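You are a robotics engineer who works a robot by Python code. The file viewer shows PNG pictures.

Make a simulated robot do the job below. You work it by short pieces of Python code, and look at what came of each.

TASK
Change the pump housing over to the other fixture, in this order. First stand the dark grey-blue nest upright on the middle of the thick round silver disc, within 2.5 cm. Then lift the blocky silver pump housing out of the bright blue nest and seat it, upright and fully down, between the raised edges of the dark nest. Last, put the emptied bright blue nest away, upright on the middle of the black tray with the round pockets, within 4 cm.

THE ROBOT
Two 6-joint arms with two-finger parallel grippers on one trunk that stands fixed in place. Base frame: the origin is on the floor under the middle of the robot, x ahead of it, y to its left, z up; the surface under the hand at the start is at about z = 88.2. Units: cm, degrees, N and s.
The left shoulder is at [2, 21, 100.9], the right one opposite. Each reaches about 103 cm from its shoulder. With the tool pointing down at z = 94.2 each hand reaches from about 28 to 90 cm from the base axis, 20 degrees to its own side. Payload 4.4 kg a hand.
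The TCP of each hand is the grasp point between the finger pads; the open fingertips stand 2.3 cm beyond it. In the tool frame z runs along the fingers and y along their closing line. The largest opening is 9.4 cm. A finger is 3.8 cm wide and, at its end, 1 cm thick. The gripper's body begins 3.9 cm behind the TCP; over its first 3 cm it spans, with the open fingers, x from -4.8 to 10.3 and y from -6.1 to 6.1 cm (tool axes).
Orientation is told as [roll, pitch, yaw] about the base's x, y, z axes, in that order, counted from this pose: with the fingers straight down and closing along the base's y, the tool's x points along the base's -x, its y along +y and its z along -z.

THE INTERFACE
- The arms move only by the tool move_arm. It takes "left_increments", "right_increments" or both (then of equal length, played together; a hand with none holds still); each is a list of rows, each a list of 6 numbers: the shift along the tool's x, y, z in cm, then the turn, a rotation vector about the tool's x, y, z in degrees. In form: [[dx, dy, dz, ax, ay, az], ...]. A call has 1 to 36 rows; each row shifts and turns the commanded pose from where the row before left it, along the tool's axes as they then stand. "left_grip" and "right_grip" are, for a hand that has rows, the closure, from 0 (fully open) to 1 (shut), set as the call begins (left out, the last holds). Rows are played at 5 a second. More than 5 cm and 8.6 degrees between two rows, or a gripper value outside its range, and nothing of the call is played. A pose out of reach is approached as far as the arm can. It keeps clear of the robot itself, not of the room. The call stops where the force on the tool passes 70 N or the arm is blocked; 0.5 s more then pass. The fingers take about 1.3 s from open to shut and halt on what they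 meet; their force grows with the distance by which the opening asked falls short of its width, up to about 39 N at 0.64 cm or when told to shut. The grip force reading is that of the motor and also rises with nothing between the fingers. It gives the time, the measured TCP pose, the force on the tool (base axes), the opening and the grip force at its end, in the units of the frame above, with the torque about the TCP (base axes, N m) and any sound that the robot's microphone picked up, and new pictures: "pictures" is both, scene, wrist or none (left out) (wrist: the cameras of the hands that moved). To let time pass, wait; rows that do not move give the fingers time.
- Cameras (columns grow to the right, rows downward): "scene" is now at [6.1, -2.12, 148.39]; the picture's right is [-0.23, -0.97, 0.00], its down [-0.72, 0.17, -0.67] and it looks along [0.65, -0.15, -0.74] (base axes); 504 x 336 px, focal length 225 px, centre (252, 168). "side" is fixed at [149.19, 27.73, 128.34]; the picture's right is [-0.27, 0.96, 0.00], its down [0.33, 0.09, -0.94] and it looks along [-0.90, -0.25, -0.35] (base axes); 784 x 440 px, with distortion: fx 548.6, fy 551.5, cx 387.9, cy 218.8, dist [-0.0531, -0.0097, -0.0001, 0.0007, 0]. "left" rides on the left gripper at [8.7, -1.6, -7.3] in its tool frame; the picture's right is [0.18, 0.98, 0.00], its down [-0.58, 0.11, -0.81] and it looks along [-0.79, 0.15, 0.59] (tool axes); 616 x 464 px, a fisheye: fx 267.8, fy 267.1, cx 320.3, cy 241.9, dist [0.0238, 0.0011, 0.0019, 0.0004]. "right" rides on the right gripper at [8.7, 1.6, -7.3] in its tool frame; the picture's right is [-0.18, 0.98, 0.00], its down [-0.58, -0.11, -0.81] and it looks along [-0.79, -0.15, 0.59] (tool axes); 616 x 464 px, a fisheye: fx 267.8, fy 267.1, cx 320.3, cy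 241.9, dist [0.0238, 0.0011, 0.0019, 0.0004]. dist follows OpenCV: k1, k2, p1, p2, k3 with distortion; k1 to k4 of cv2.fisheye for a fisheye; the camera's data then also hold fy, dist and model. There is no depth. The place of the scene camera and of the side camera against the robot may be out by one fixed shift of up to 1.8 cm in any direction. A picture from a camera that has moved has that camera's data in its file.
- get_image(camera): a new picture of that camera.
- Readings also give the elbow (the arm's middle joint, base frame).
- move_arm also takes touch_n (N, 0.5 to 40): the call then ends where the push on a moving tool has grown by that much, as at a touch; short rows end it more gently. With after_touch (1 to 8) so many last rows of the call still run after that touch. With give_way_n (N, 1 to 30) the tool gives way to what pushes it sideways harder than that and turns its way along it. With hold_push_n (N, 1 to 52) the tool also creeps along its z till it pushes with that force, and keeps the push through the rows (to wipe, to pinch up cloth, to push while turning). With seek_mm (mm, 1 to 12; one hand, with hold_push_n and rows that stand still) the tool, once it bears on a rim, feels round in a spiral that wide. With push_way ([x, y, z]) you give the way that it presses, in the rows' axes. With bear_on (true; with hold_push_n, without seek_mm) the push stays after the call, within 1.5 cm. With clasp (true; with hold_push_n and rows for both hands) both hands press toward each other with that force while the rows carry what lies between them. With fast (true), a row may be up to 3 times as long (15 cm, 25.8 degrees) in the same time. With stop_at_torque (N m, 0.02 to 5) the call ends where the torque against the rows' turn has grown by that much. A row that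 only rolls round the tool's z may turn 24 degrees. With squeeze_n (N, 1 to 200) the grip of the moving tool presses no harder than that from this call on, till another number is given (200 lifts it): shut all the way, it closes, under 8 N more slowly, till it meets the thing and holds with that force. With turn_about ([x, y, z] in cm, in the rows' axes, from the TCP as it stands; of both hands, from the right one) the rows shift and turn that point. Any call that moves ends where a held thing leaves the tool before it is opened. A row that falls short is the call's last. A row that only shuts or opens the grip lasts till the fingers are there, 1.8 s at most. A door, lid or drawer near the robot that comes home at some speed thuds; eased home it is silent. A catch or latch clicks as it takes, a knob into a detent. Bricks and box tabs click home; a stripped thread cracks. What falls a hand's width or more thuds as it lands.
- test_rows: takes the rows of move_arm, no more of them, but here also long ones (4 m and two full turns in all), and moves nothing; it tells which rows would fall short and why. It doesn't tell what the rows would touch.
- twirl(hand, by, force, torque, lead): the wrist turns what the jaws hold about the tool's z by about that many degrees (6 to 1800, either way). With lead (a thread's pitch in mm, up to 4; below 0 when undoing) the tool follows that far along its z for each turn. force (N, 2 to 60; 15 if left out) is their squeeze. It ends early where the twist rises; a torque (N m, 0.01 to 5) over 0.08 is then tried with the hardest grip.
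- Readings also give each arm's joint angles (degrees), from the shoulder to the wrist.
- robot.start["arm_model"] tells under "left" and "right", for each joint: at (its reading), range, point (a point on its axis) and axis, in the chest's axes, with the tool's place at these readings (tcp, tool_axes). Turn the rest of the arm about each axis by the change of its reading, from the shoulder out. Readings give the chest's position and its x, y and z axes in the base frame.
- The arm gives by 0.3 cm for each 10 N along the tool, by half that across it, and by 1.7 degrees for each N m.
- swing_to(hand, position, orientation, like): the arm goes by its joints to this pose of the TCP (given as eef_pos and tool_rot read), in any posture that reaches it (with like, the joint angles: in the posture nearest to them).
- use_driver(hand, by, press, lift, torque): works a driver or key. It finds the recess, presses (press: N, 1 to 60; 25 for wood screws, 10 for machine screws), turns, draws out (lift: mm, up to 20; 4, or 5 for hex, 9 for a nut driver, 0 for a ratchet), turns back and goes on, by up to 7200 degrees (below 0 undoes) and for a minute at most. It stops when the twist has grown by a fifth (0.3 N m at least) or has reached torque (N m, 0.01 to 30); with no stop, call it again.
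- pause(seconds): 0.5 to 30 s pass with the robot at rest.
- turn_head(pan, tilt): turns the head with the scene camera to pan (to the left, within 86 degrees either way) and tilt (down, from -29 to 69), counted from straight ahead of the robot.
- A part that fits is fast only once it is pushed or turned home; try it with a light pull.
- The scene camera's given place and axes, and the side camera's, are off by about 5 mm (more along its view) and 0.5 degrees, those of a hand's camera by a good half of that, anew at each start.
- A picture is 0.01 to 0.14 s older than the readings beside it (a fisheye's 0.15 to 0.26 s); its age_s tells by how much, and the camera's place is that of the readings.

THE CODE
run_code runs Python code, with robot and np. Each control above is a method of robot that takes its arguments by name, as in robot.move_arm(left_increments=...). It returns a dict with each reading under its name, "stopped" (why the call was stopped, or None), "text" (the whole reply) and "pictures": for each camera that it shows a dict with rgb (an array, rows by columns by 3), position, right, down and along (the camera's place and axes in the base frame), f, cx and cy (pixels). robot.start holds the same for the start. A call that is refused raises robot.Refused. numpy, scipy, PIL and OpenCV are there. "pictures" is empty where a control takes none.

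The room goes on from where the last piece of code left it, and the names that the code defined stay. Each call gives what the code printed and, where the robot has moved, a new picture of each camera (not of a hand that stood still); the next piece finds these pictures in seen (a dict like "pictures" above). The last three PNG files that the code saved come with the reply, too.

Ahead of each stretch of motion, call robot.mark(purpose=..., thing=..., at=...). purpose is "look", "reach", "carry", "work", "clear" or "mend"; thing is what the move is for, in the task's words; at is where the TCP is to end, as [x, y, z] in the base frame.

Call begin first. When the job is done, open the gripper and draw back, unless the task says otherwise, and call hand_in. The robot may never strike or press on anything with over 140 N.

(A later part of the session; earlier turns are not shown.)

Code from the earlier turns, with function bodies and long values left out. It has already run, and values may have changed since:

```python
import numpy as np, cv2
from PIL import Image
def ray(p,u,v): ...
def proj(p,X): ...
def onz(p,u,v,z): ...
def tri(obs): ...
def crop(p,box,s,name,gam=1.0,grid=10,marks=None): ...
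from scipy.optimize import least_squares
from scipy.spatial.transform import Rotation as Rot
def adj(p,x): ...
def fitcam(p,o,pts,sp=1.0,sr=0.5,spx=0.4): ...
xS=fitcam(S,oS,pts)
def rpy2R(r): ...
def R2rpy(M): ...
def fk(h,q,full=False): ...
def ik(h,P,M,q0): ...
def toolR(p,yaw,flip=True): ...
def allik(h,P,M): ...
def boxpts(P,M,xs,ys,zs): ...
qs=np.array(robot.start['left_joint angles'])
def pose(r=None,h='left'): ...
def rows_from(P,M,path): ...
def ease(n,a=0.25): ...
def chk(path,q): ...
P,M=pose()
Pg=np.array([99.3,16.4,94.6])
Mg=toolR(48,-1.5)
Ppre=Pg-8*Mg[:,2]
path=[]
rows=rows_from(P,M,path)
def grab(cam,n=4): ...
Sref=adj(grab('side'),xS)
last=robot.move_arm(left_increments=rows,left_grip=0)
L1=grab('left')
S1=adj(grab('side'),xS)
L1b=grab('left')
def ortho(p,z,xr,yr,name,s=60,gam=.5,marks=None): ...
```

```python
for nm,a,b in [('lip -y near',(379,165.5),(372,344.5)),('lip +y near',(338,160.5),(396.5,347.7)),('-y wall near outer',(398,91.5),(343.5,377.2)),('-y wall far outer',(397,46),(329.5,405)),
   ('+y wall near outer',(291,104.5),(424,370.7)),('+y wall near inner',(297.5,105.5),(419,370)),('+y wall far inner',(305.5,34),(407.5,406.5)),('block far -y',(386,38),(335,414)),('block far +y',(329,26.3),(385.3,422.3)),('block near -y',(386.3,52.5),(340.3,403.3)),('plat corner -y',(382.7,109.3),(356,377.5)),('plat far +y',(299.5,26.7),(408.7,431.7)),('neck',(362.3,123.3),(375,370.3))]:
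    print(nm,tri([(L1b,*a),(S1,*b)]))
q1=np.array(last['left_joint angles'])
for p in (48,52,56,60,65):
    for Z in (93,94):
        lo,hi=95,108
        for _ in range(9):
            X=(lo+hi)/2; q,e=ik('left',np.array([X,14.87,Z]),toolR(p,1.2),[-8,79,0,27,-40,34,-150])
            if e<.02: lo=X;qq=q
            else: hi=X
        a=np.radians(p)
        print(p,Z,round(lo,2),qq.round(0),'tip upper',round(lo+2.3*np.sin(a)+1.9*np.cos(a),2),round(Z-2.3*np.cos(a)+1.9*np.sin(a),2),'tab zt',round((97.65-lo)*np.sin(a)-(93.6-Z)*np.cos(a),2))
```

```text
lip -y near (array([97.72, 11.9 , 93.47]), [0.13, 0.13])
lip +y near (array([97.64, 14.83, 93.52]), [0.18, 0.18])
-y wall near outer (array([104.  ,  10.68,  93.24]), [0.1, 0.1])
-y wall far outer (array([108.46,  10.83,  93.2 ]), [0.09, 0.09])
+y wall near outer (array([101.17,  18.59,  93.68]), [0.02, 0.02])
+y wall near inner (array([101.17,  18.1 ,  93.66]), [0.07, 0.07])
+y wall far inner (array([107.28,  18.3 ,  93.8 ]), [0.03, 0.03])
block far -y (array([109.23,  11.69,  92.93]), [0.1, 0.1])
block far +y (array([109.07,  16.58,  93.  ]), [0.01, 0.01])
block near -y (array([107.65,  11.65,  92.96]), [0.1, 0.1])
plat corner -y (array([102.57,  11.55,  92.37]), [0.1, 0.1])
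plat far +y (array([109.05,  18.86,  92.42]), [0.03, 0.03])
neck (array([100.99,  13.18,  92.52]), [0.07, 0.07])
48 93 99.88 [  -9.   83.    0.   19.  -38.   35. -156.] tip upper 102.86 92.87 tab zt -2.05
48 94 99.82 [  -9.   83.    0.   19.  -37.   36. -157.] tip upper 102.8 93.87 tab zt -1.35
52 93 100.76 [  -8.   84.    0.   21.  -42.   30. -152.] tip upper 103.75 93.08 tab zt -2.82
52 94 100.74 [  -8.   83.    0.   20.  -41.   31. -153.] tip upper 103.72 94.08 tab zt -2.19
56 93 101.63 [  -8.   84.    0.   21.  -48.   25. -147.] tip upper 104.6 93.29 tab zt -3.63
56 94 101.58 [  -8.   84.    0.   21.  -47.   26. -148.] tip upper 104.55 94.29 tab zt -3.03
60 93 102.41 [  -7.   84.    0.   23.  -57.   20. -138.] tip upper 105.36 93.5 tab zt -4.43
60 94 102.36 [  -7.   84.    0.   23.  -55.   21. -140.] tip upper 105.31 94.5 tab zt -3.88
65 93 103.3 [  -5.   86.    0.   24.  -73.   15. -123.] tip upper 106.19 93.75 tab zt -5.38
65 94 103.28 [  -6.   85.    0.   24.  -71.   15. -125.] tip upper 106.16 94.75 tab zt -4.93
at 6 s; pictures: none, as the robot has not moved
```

```python
cmd=[Ppre.copy(),Mg.copy()]
from scipy.spatial.transform import Slerp
def spline(way,n,Mend=None,a=.3):
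    # smooth path (Bezier) from the commanded pose through control points
    W=np.array([cmd[0]]+[np.array(w,float) for w in way]); t=np.linspace(0,1,400); from math import comb
    k=len(W)-1; B=sum(comb(k,i)*((1-t)**(k-i)*t**i)[:,None]*W[i] for i in range(k+1))
    d=np.r_[0,np.cumsum(np.linalg.norm(np.diff(B,axis=0),axis=1))]; d/=max(d[-1],1e-9)
    sl=Slerp([0,1],Rot.from_matrix([cmd[1],cmd[1] if Mend is None else Mend]))
    return [(np.array([np.interp(s,d,B[:,j]) for j in range(3)]),sl(min(1,s)).as_matrix()) for s in ease(n,a)]
def brief(r):
    print({k:r[k] for k in r if k in('stopped','clock','left_eef_pos','left_tool_rot','left_wrist_force','left_wrist_torque','left_gripper_width','left_grip_force','left_joint angles')})
    for ln in r['text'].split('\n'):
        if not ln.startswith(('left_','right_','chest','head','clock','left joints')): print('>>',ln)
def go(path,**kw):
    global last
    rows=rows_from(cmd[0],cmd[1],path)
    last=robot.move_arm(left_increments=rows,**kw); brief(last)
    if last['stopped']: cmd[0],cmd[1]=pose()
    else: cmd[0],cmd[1]=np.array(path[-1][0]),path[-1][1]
    print('meas-cmd',(pose()[0]-cmd[0]).round(2))
    return last
def still(n=1): return [(cmd[0].copy(),cmd[1].copy())]*n
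Pt=np.array([96.86,13.55,93.9]); Mt=toolR(48,1.0)
path=spline([Pt+[-1.5,0,3],Pt],9,Mt)
chk(path,q1)
robot.mark(purpose='reach',thing='dark grey-blue nest (its near tab)',at=Pt.tolist())
go(path,left_grip=0.4)
L2=grab('left'); S2b=adj(grab('side'),xS)
crop(L2,(200,20,460,290),4,'a.png',0.5,grid=20)
crop(S2b,(300,290,450,440),7,'b.png',0.55)
ortho(L2,93.5,(94.5,111.5),(8.5,21.5),'c.png')
```

```text
0 [93.5 16.4 99.8] [  -7.   59.    0.   66.  -68.   19. -124.] 0.0
3 [94.8 14.7 97.7] [  -8.   63.    0.   61.  -68.   21. -123.] 0.0
6 [96.4 13.6 94.7] [  -8.   68.    0.   55.  -66.   22. -125.] 0.0
8 [96.9 13.6 93.9] [  -8.   69.    0.   53.  -65.   22. -125.] 0.0
{'stopped': None, 'clock': 8.2, 'left_eef_pos': [96.86, 13.59, 93.88], 'left_tool_rot': [0.2, 48.0, -179.0], 'left_wrist_force': [-0.3, -0.4, -0.5], 'left_wrist_torque': [0.03, -0.03, -0.01], 'left_gripper_width': 5.61, 'left_grip_force': 0.0, 'left_joint angles': [-8.1, 68.9, 0.0, 53.7, -66.2, 21.9, -124.4]}
meas-cmd [ 0.    0.04 -0.02]
at 8 s; pictures: scene, left, side, a.png, b.png, c.png
```

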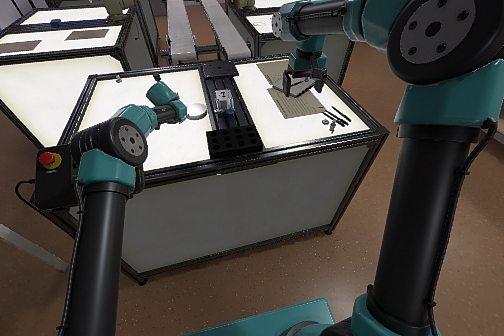

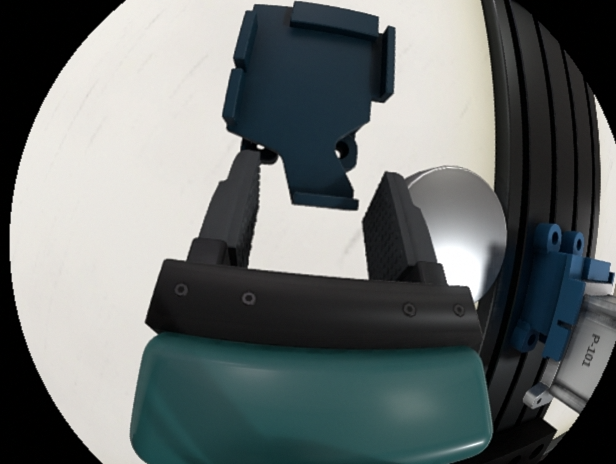

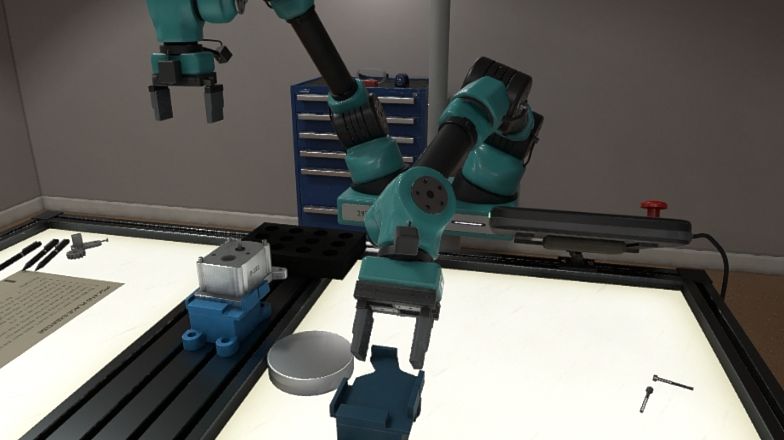

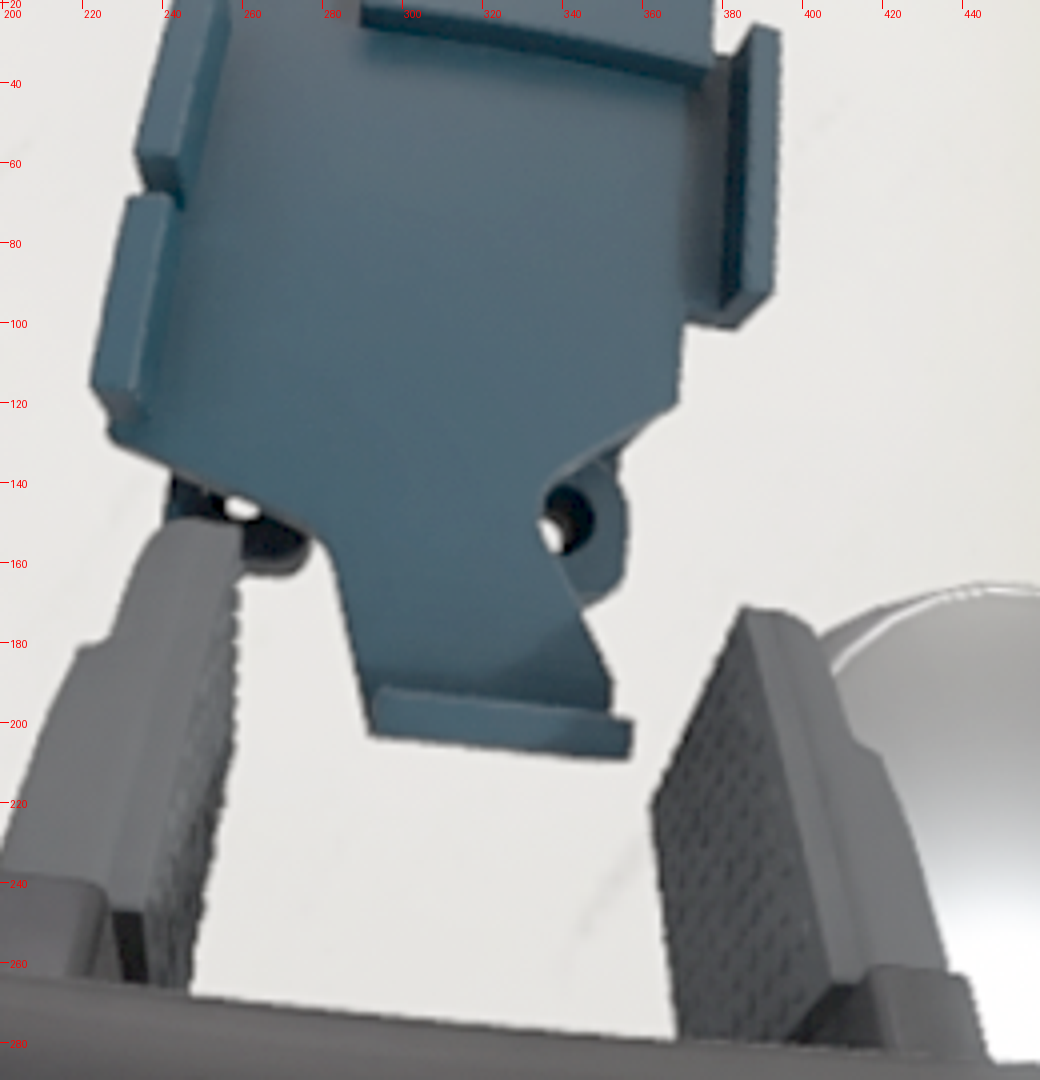

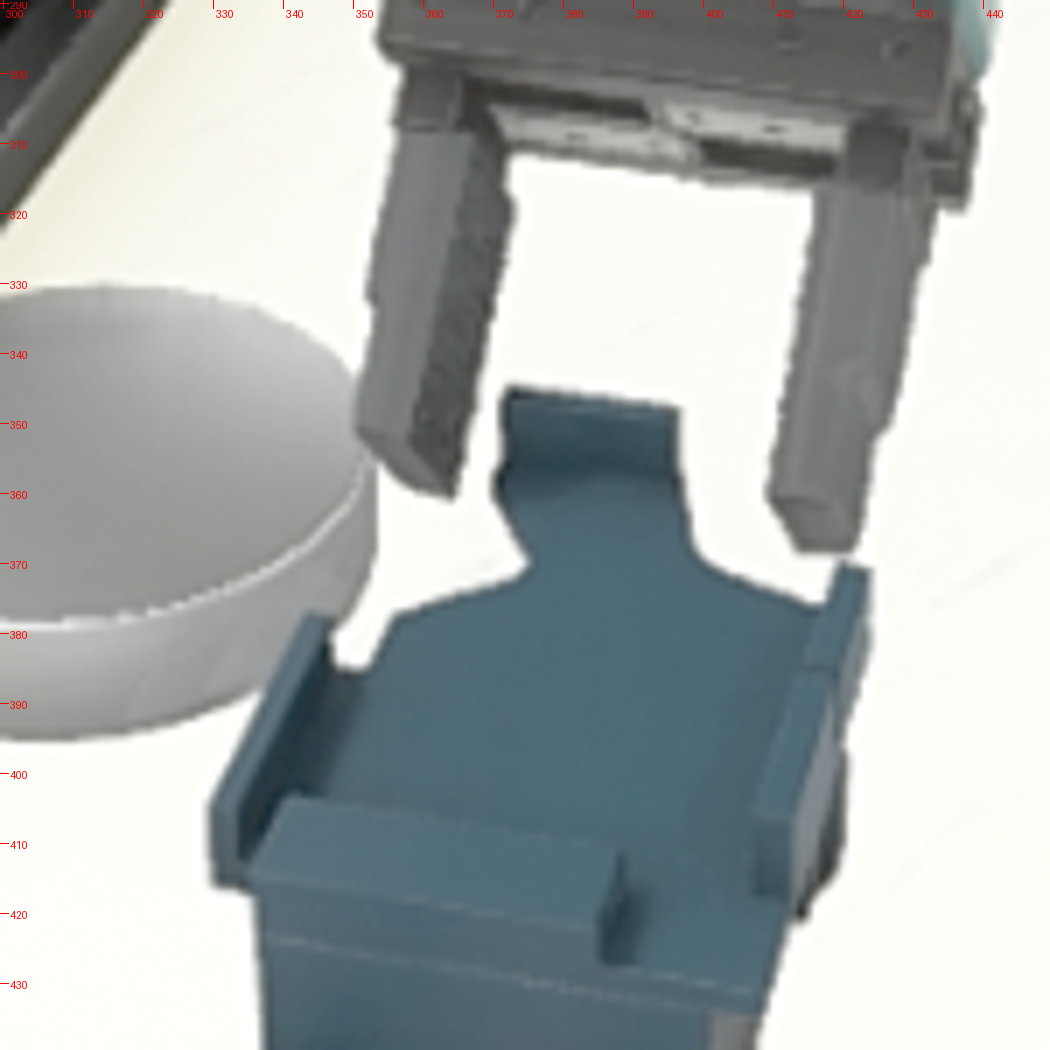

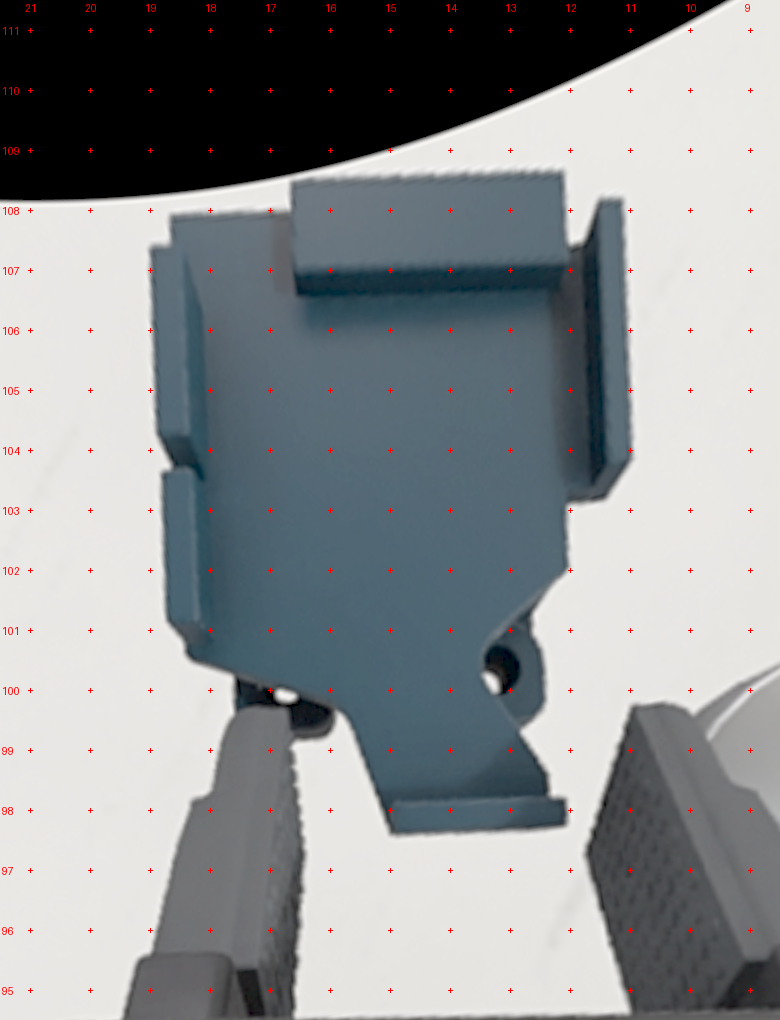

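```python
robot.mark(purpose='work',thing='dark grey-blue nest (slide it into reach)',at=(Pt+[-7,0.3,0.05]).round(1).tolist())
go(still(1),left_grip=1,squeeze_n=18)
w=last['left_gripper_width']
if 2.6<w<3.8:
    go(spline([cmd[0]+[-7,0.3,0.05]],11,a=.35))
L3=grab('left'); S3=adj(grab('side'),xS)
crop(S3,(330,280,480,440),6,'b.png',0.55)
ortho(L3,93.5,(87.5,104.5),(8.5,21.5),'c.png')
```

```text
{'stopped': None, 'clock': 10.0, 'left_eef_pos': [96.8, 13.57, 93.87], 'left_tool_rot': [0.3, 48.0, -179.0], 'left_wrist_force': [-0.1, 0.5, 0.9], 'left_wrist_torque': [-0.03, 0.07, -0.02], 'left_gripper_width': 3.0, 'left_grip_force': 16.3, 'left_joint angles': [-8.1, 69.0, 0.0, 53.4, -65.9, 22.0, -124.7]}
meas-cmd [-0.06  0.02 -0.03]
{'stopped': None, 'clock': 12.5, 'left_eef_pos': [89.73, 13.94, 93.87], 'left_tool_rot': [0.1, 47.8, -178.9], 'left_wrist_force': [-0.3, -0.3, -0.5], 'left_wrist_torque': [0.02, -0.01, -0.01], 'left_gripper_width': 2.98, 'left_grip_force': 15.5, 'left_joint angles': [-5.0, 57.7, 0.0, 78.8, -106.4, 18.4, -83.9]}
meas-cmd [-0.13  0.09 -0.08]
at 13 s; pictures: scene, left, side, b.png, c.png
```

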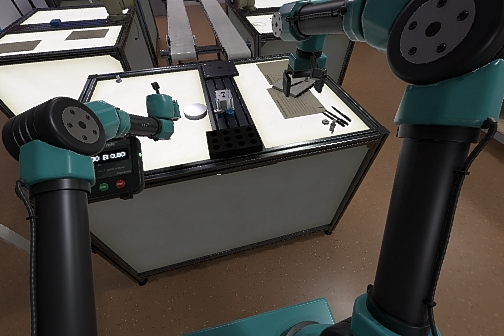

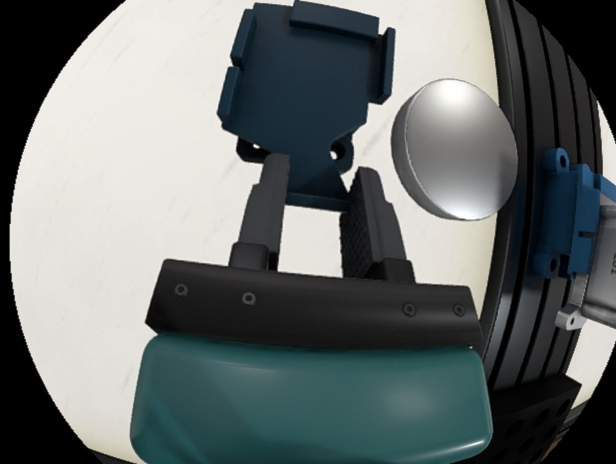

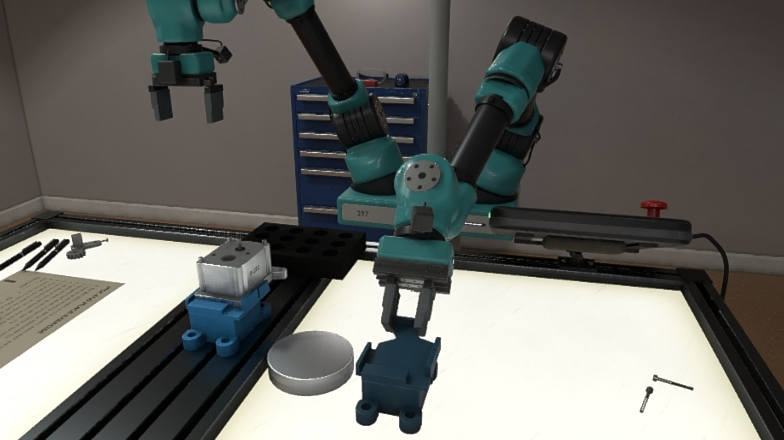

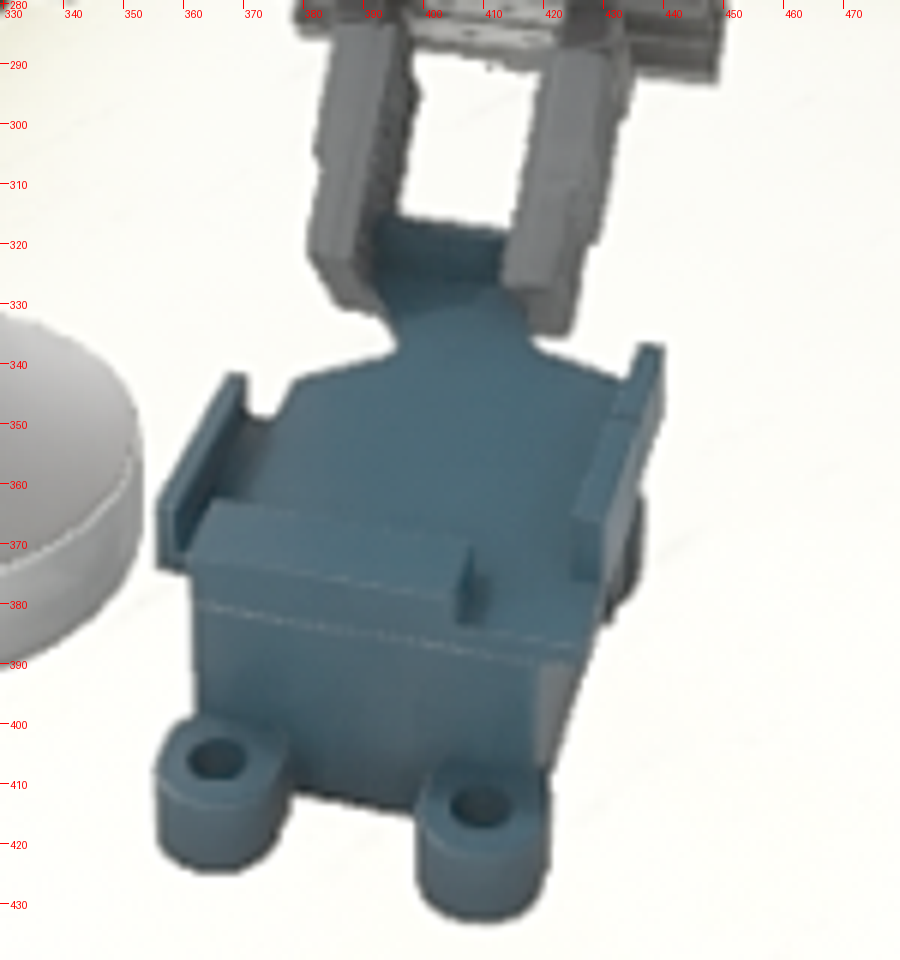

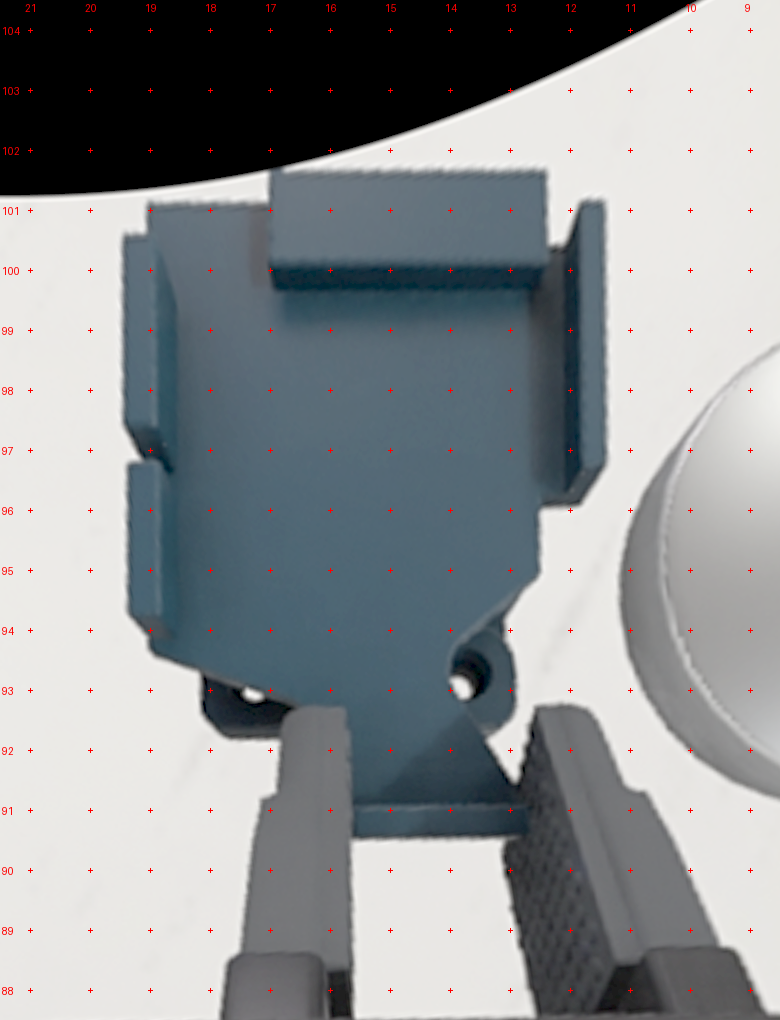

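```python
Pg=np.array([98.2,15.15,94.65]); Mg=toolR(48,0.4)
c0=cmd[0].copy()
path=[(c0+[0,0,.02],cmd[1]),(c0+[0,0,.04],cmd[1])]+spline([c0+[0,0.8,4],Pg+[-0.5,0,5],Pg],13,Mg)
for P_,M_ in path: print(P_.round(2),'conn',(P_+M_@[-4.8,0,-4.1]).round(1),'tip',(P_+M_@[1.9,0,2.3]).round(1),(P_+M_@[-1.9,0,2.3]).round(1))
robot.mark(purpose='reach',thing='dark grey-blue nest',at=Pg.tolist())
go(path,left_grip=0)
L4=grab('left'); S4=adj(grab('side'),xS)
crop(S4,(320,280,480,440),6,'b.png',0.55)
ortho(L4,93.5,(87.5,104.5),(8.5,21.5),'c.png')
ortho(L3,90.25,(89.5,104.5),(-3.5,11.5),'a.png',gam=1)
```

```text
[89.86 13.85 93.97] conn [83.6 13.7 93.1] tip [92.8 13.9 93.8] [90.3 13.9 91. ]
[89.86 13.85 93.99] conn [83.6 13.7 93.2] tip [92.8 13.9 93.9] [90.3 13.9 91. ]
[89.86 13.88 94.12] conn [83.6 13.8 93.3] tip [92.8 13.9 94. ] [90.3 13.9 91.2]
[89.93 13.98 94.61] conn [83.7 13.9 93.8] tip [92.9 14.  94.5] [90.4 14.  91.7]
[90.23 14.15 95.39] conn [84.  14.  94.6] tip [93.2 14.2 95.3] [90.7 14.2 92.4]
[90.94 14.36 96.31] conn [84.7 14.3 95.5] tip [93.9 14.4 96.2] [91.4 14.4 93.4]
[92.   14.56 97.07] conn [85.7 14.5 96.2] tip [95.  14.6 96.9] [92.4 14.6 94.1]
[93.22 14.73 97.55] conn [87.  14.6 96.7] tip [96.2 14.8 97.4] [93.7 14.7 94.6]
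[94.52 14.87 97.73] conn [88.3 14.8 96.9] tip [97.5 14.9 97.6] [95.  14.9 94.8]
[95.82 14.99 97.58] conn [89.6 14.9 96.8] tip [98.8 15.  97.5] [96.3 15.  94.6]
[97.   15.08 97.  ] conn [90.7 15.  96.2] tip [100.   15.1  96.9] [97.4 15.1 94. ]
[97.77 15.13 96.1 ] conn [91.5 15.1 95.3] tip [100.7  15.2  96. ] [98.2 15.1 93.2]
[98.08 15.15 95.32] conn [91.8 15.1 94.5] tip [101.1  15.2  95.2] [98.5 15.1 92.4]
[98.18 15.15 94.82] conn [91.9 15.1 94. ] tip [101.2  15.2  94.7] [98.6 15.2 91.9]
[98.2  15.15 94.65] conn [91.9 15.1 93.8] tip [101.2  15.2  94.5] [98.6 15.2 91.7]
{'stopped': None, 'clock': 16.7, 'left_eef_pos': [98.08, 15.19, 94.61], 'left_tool_rot': [0.2, 47.6, -179.5], 'left_wrist_force': [0.1, -0.1, 0.3], 'left_wrist_torque': [0.0, 0.01, 0.01], 'left_gripper_width': 9.38, 'left_grip_force': 0.0, 'left_joint angles': [-8.1, 71.9, 0.0, 43.6, -51.0, 25.5, -141.0]}
meas-cmd [-0.12  0.04 -0.04]
at 17 s; pictures: scene, left, side, b.png, c.png, a.png
```

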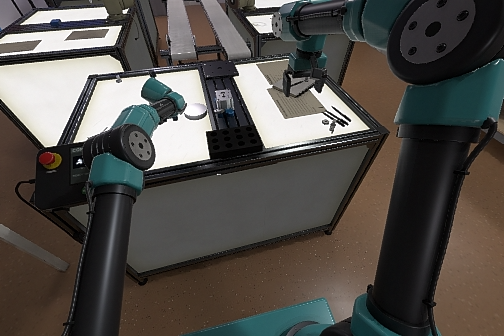

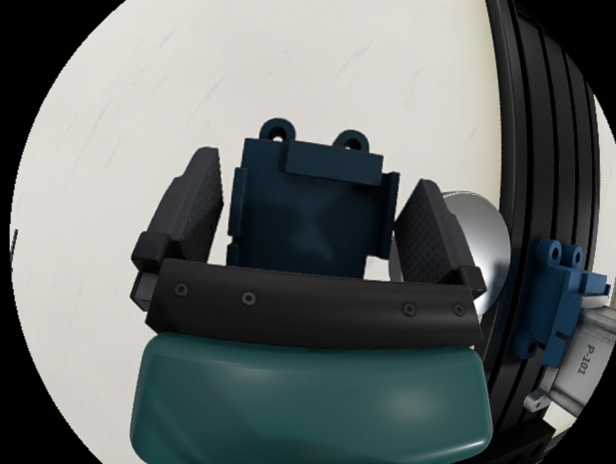

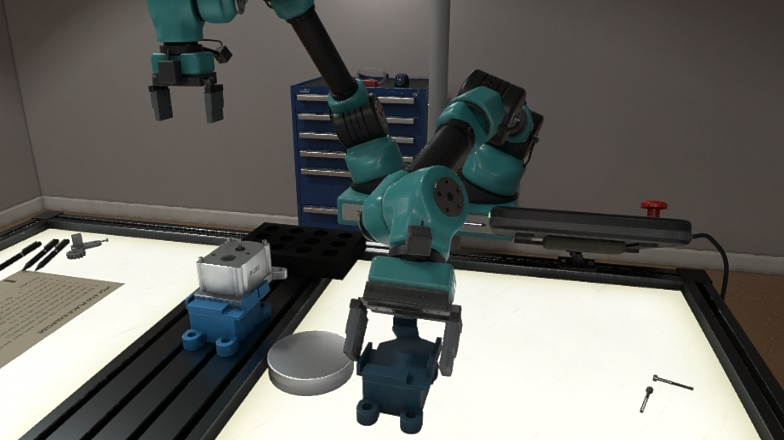

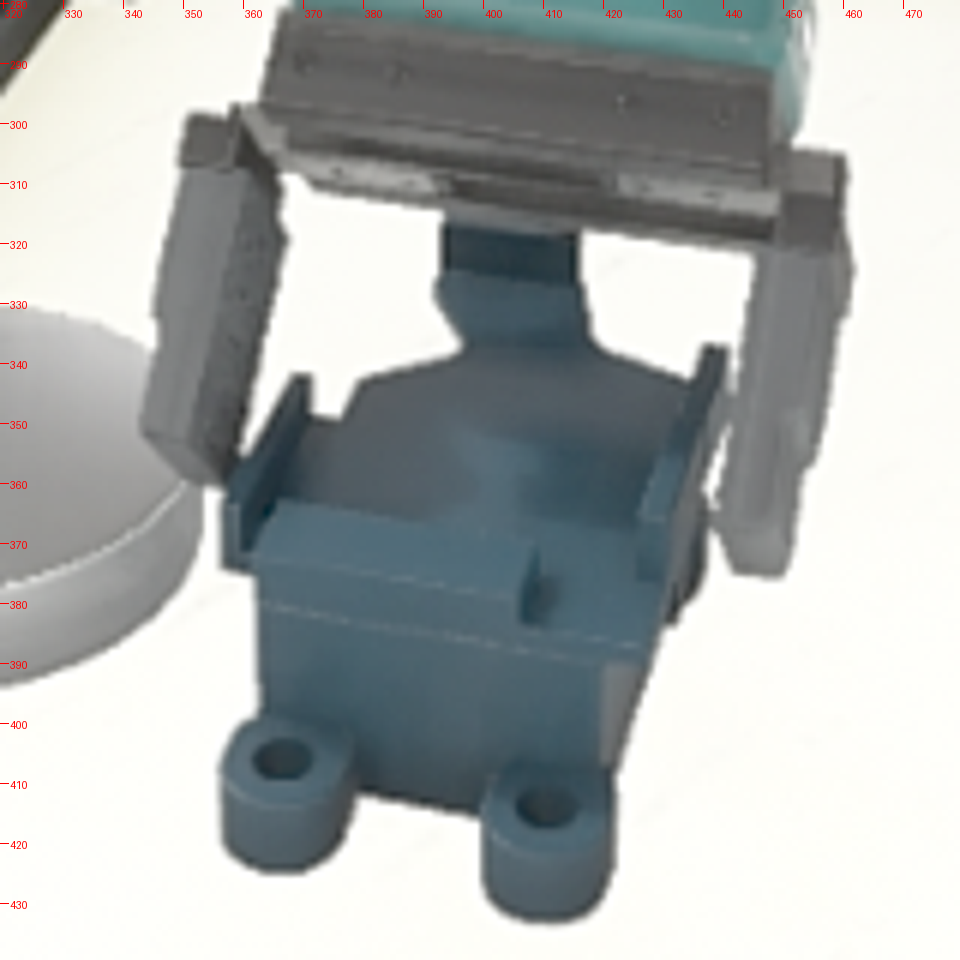

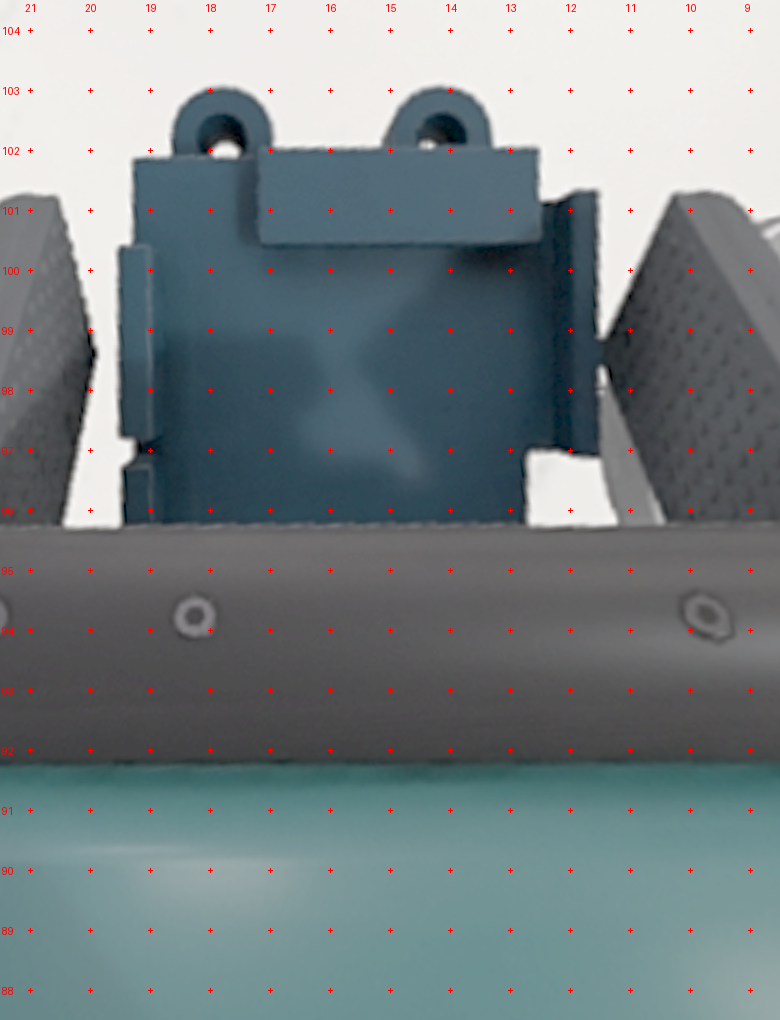

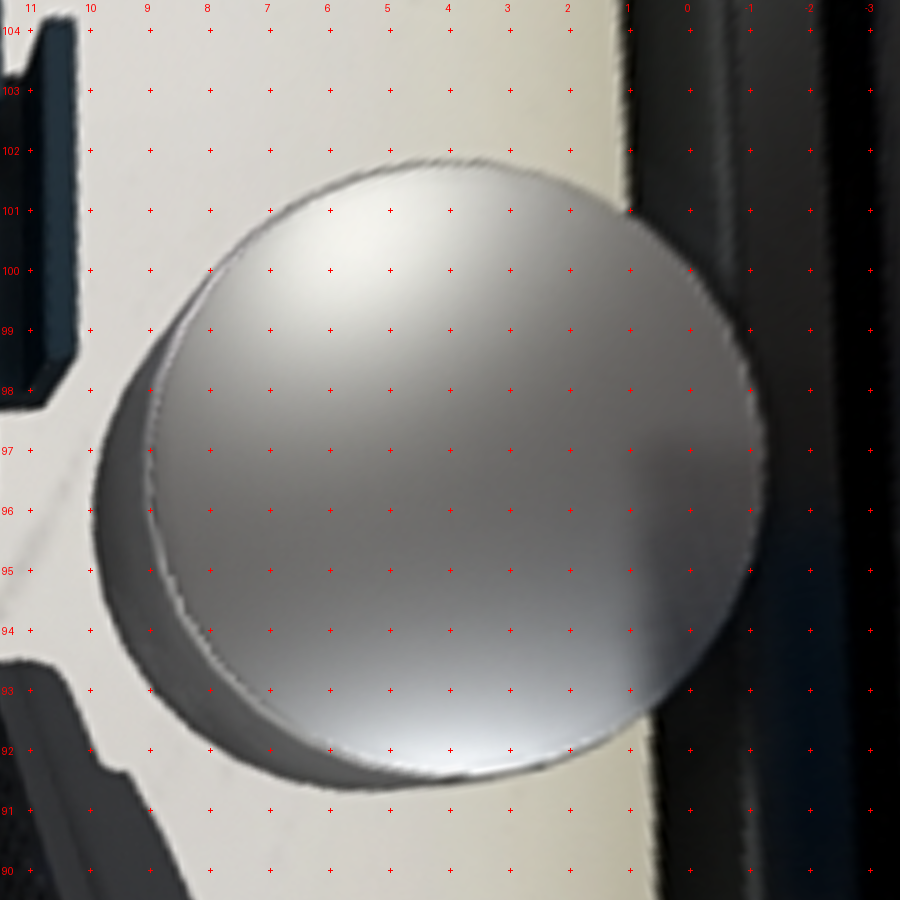

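```python
for z in (90.8,91.2):
    a,b=onz(Sref,191,334,z),onz(Sref,225.3,339.8,z); print('blue feet',z,a.round(2),b.round(2),np.degrees(np.arctan2(-(b-a)[0],(b-a)[1])).round(1),np.linalg.norm(b-a).round(2))
a,b=onz(S4,366.5,406,89.65),onz(S4,410.7,414,89.65); print('dark feet',a.round(2),b.round(2),np.degrees(np.arctan2(-(b-a)[0],(b-a)[1])).round(1),np.linalg.norm(b-a).round(2))
robot.mark(purpose='carry',thing='dark grey-blue nest',at=[96.85,3.45,96.7])
go(still(1),left_grip=1,squeeze_n=35)
rg=last; w=last['left_gripper_width']
L5=grab('left')
if 7.3<w<8.3:
    Pd=np.array([96.85,3.45,97.3]); Md=toolR(48,-2)
    c0=cmd[0].copy()
    path=spline([c0+[-.2,0,5.5],c0+[-.5,-2,5],Pd+[0,1,3],Pd+[0,0,2.5],Pd],17,Md)
    for P_,M_ in path[::2]: print(P_.round(2))
    go(path)
L6=grab('left'); S6=adj(grab('side'),xS)
crop(S6,(240,270,400,420),6,'b.png',0.6)
ortho(L6,90.25,(89.5,106.5),(-4.5,12.5),'a.png',gam=.6)
```

```text
blue feet 90.8 [ 97.94 -12.35  90.8 ] [97.87 -7.41 90.8 ] 0.8 4.94
blue feet 91.2 [ 98.47 -11.92  91.2 ] [98.4  -7.04 91.2 ] 0.8 4.88
dark feet [103.46  12.88  89.65] [103.41  17.73  89.65] 0.5 4.85
{'stopped': None, 'clock': 17.5, 'left_eef_pos': [98.06, 15.16, 94.65], 'left_tool_rot': [-0.3, 47.7, -179.9], 'left_wrist_force': [0.8, -0.6, 1.1], 'left_wrist_torque': [-0.12, 0.1, 0.04], 'left_gripper_width': 8.06, 'left_grip_force': 34.4, 'left_joint angles': [-8.1, 71.8, 0.0, 44.0, -52.1, 25.4, -140.2]}
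meas-cmd [-0.14  0.01  0.  ]
[98.2  15.15 94.78]
[98.15 15.1  95.85]
[97.99 14.45 97.86]
[97.68 12.18 99.26]
[97.39  9.51 99.69]
[97.12  6.79 99.7 ]
[96.91  4.31 99.13]
[96.85  3.48 97.83]
[96.85  3.45 97.3 ]
{'stopped': None, 'clock': 21.1, 'left_eef_pos': [97.02, 3.41, 97.2], 'left_tool_rot': [0.4, 47.6, 178.6], 'left_wrist_force': [0.6, 0.1, -1.8], 'left_wrist_torque': [0.01, -0.01, -0.01], 'left_gripper_width': 8.05, 'left_grip_force': 34.7, 'left_joint angles': [-15.9, 74.4, 0.0, 40.2, -52.4, 30.6, -136.5]}
meas-cmd [ 0.17 -0.04 -0.1 ]
at 21 s; pictures: scene, left, side, b.png, a.png
```

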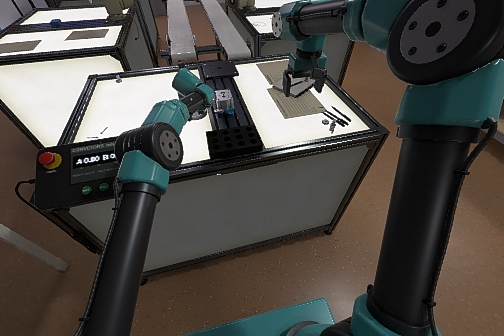

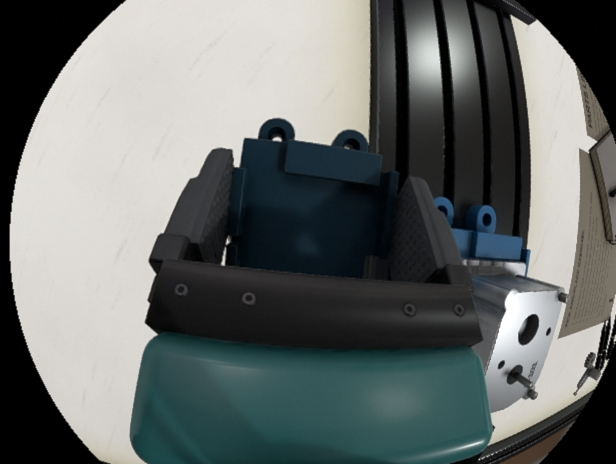

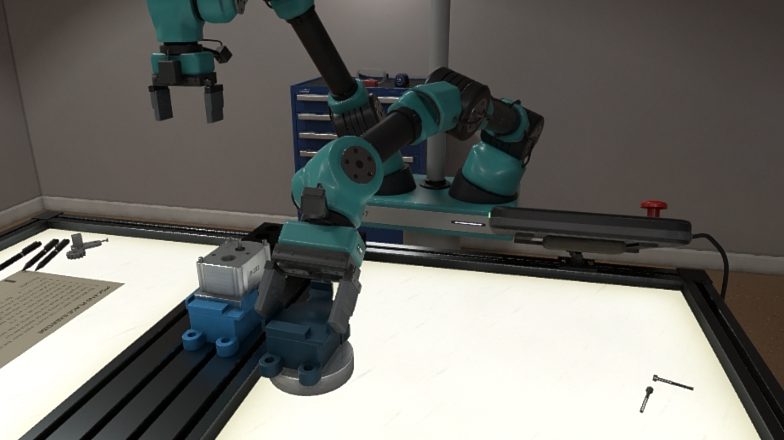

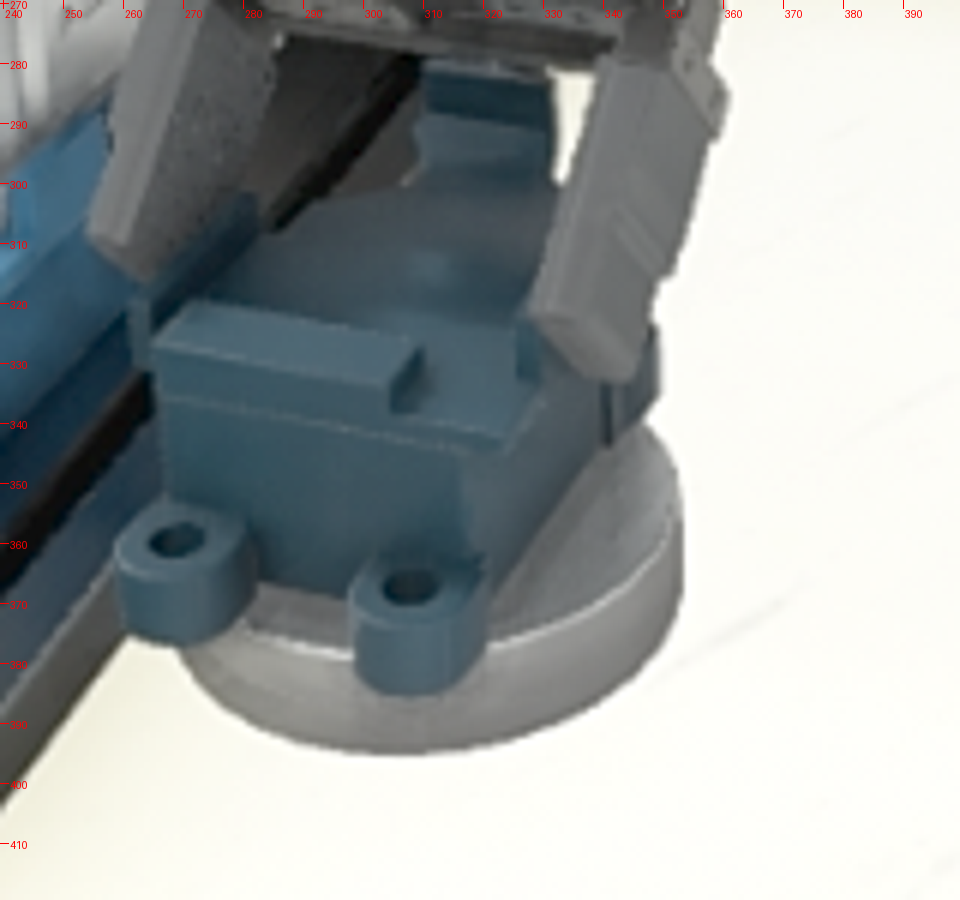

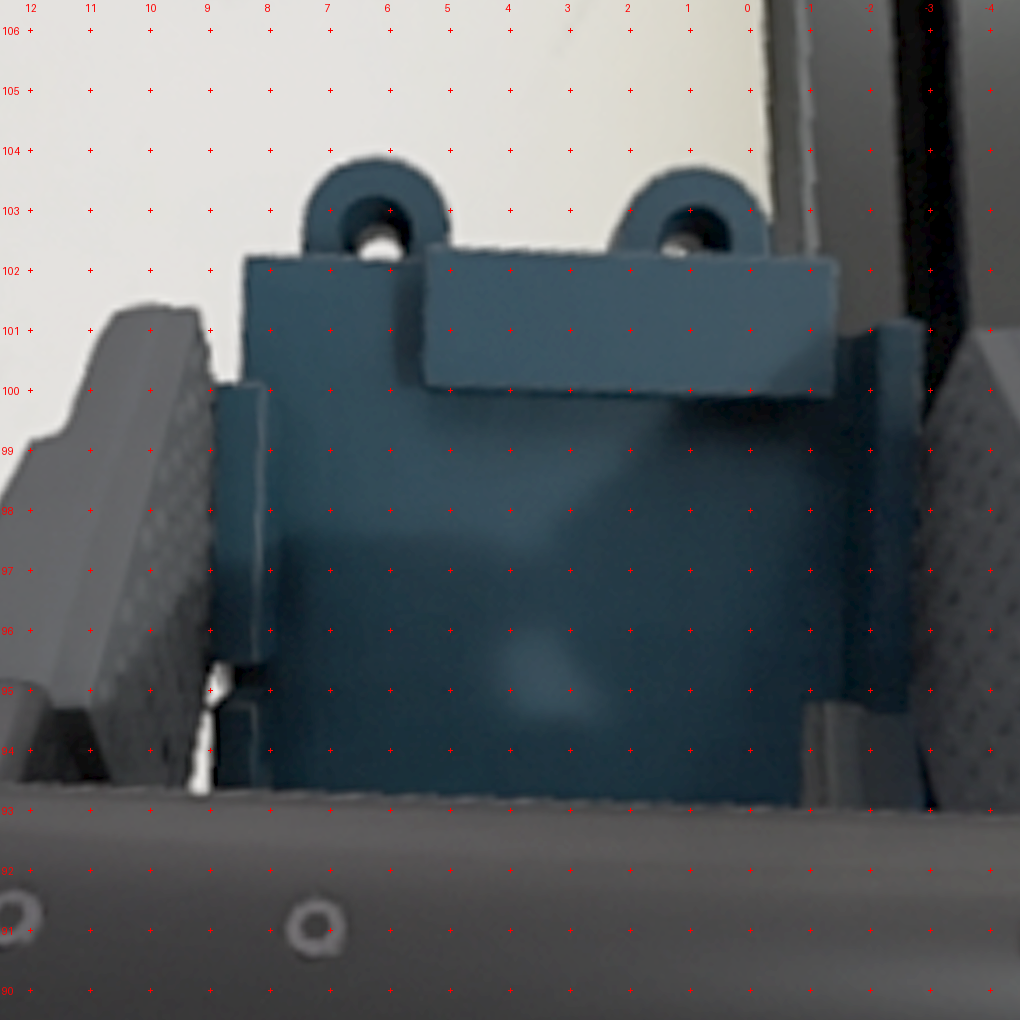

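```python
c0=cmd[0].copy()
path=[(c0+[-.3*min(1,(i+1)/2),0,-.15*(i+1)],cmd[1]) for i in range(8)]
go(path,touch_n=3)
print(last['text'])
S7=adj(grab('side'),xS); L7=grab('left')
crop(S7,(240,270,400,420),6,'b.png',0.6)
```

```text
{'stopped': "stopped in row 4 (left hand): the force on the tool changed by as much as was asked; the commanded pose now lies on the row's line, as far along as the tool got", 'clock': 22.3, 'left_eef_pos': [96.52, 3.44, 97.18], 'left_tool_rot': [0.2, 47.7, 178.5], 'left_wrist_force': [-0.1, 0.4, -0.7], 'left_wrist_torque': [0.01, -0.03, -0.02], 'left_gripper_width': 8.05, 'left_grip_force': 34.7, 'left_joint angles': [-15.8, 73.4, 0.0, 43.1, -55.0, 29.4, -133.6]}
>> stopped in row 4 (left hand): the force on the tool changed by as much as was asked; the commanded pose now lies on the row's line, as far along as the tool got
meas-cmd [0. 0. 0.]
clock: 22.3
left_eef_pos: [96.52, 3.44, 97.18]
left_tool_rot: [0.2, 47.7, 178.5]
left_wrist_force: [-0.1, 0.4, -0.7]
left_wrist_torque: [0.01, -0.03, -0.02]
left_gripper_width: 8.05
left_grip_force: 34.7
left_joint angles: [-15.8, 73.4, 0.0, 43.1, -55.0, 29.4, -133.6]
left_elbow: [46.11, 12.43, 114.1]
right_eef_pos: [65.3, -31.74, 113.92]
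right_tool_rot: [0.0, 0.0, 0.1]
right_wrist_force: [0.7, -0.1, 0.1]
right_wrist_torque: [0.01, 0.02, -0.01]
right_gripper_width: 9.39
right_grip_force: 0.0
right_joint angles: [-6.4, 28.5, 0.0, 81.6, -20.8, 73.3, 13.0]
right_elbow: [27.44, -31.56, 138.67]
left joints allow a turn about the tool's z of: [40.0, -300.0]
chest position: [-0.06, -0.1, 100.83]
chest axes: [[1.0, 0.0, 0.0], [0.0, 1.0, 0.0], [0.0, 0.0, 1.0]]
head pan, tilt: [-13.1, 47.8]
stopped in row 4 (left hand): the force on the tool changed by as much as was asked; the commanded pose now lies on the row's line, as far along as the tool got
at 22 s; pictures: scene, left, side, b.png
```

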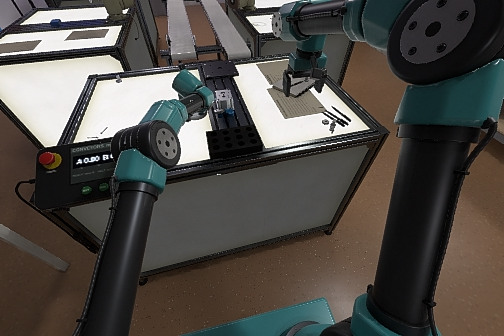

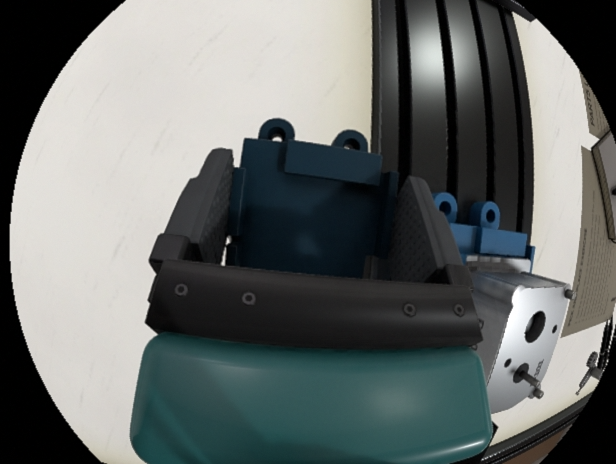

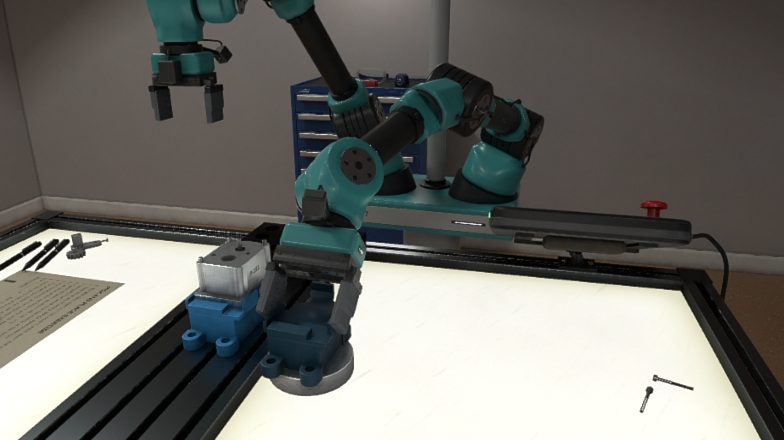

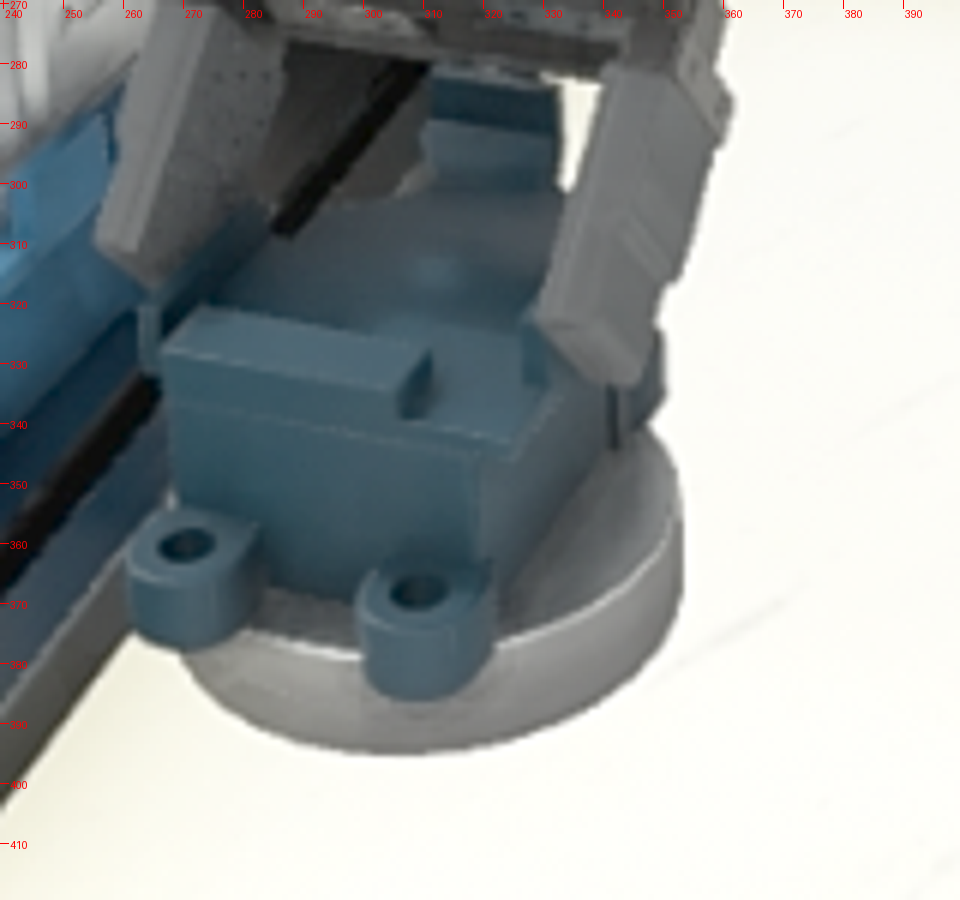

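```python
Pq,Mq=pose(rg)
ft=np.array([[103.46,12.88,89.65],[103.41,17.73,89.65]]); ftT=(ft-Pq)@Mq
P_,M_=pose(); F=P_+ftT@M_.T; print(F.round(2),proj(S7,F).round(1))
for z in (91.6,91.8,92,92.2): print(z,onz(S7,270.5,360.3,z).round(2),onz(S7,309.2,368,z).round(2),'| before',onz(S6,269,359.5,z+.4).round(2),onz(S6,307.8,367.3,z+.4).round(2))
print('fk',fk('left',last['left_joint angles'])[0].round(2),fk('left',rg['left_joint angles'])[0].round(2),fk('left',[-15.9, 74.4, 0.0, 40.2, -52.4, 30.6, -136.5])[0].round(2))
# disc top height from its rim in side + wrist pictures
rimS=[(267.3,356),(272,368.7),(285,375.3),(306,378.8),(325,376.6),(340,369.3),(350,360),(351,346),(335,333.4),(315,330.2),(293,333)]
rimL=proj(L3,[[101.8,4,90.25],[96.6,9.03,90.25],[91.55,4,90.25],[96.7,-1.25,90.25],[100,7.9,90.25],[93,7.55,90.25],[93,0.25,90.25],[100,0,90.25]])
def fd(x):
    return np.r_[[np.linalg.norm(onz(Sref,u,v,x[2])[:2]-x[:2])-x[3] for u,v in rimS],[np.linalg.norm(onz(L3,u,v,x[2])[:2]-x[:2])-x[3] for u,v in rimL]]
r=least_squares(fd,[96.8,3.7,90.2,5.1]); print(r.x.round(2),r.fun.round(2))
print(onz(Sref,306,395.3,88.2).round(2),onz(Sref,306,379,90.25).round(2))
```

```text
[[101.84   0.95  92.19]
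 [101.95   5.8   92.17]] [[270.3 359.3]
 [309.4 367.3]]
91.6 [101.24   0.62  91.6 ] [101.36   5.49  91.6 ] | before [101.66   0.67  92.  ] [101.8    5.52  92.  ]
91.8 [101.5    0.76  91.8 ] [101.62   5.61  91.8 ] | before [101.92   0.82  92.2 ] [102.05   5.65  92.2 ]
92 [101.75   0.91  92.  ] [101.88   5.73  92.  ] | before [102.17   0.97  92.4 ] [102.31   5.77  92.4 ]
92.2 [102.01   1.06  92.2 ] [102.13   5.85  92.2 ] | before [102.43   1.12  92.6 ] [102.57   5.89  92.6 ]
fk [96.51  3.34 97.02] [98.07 15.12 94.57] [96.85  3.46 97.27]
[96.68  3.67 90.19  5.15] [ 0.14  0.12 -0.07 -0.08 -0.02 -0.16 -0.12 -0.15 -0.09  0.    0.2   0.03  0.18 -0.01 -0.16  0.23  0.17 -0.09 -0.12]
[101.92   5.13  88.2 ] [101.66   5.14  90.25]
at 22 s; pictures: none, as the robot has not moved
```

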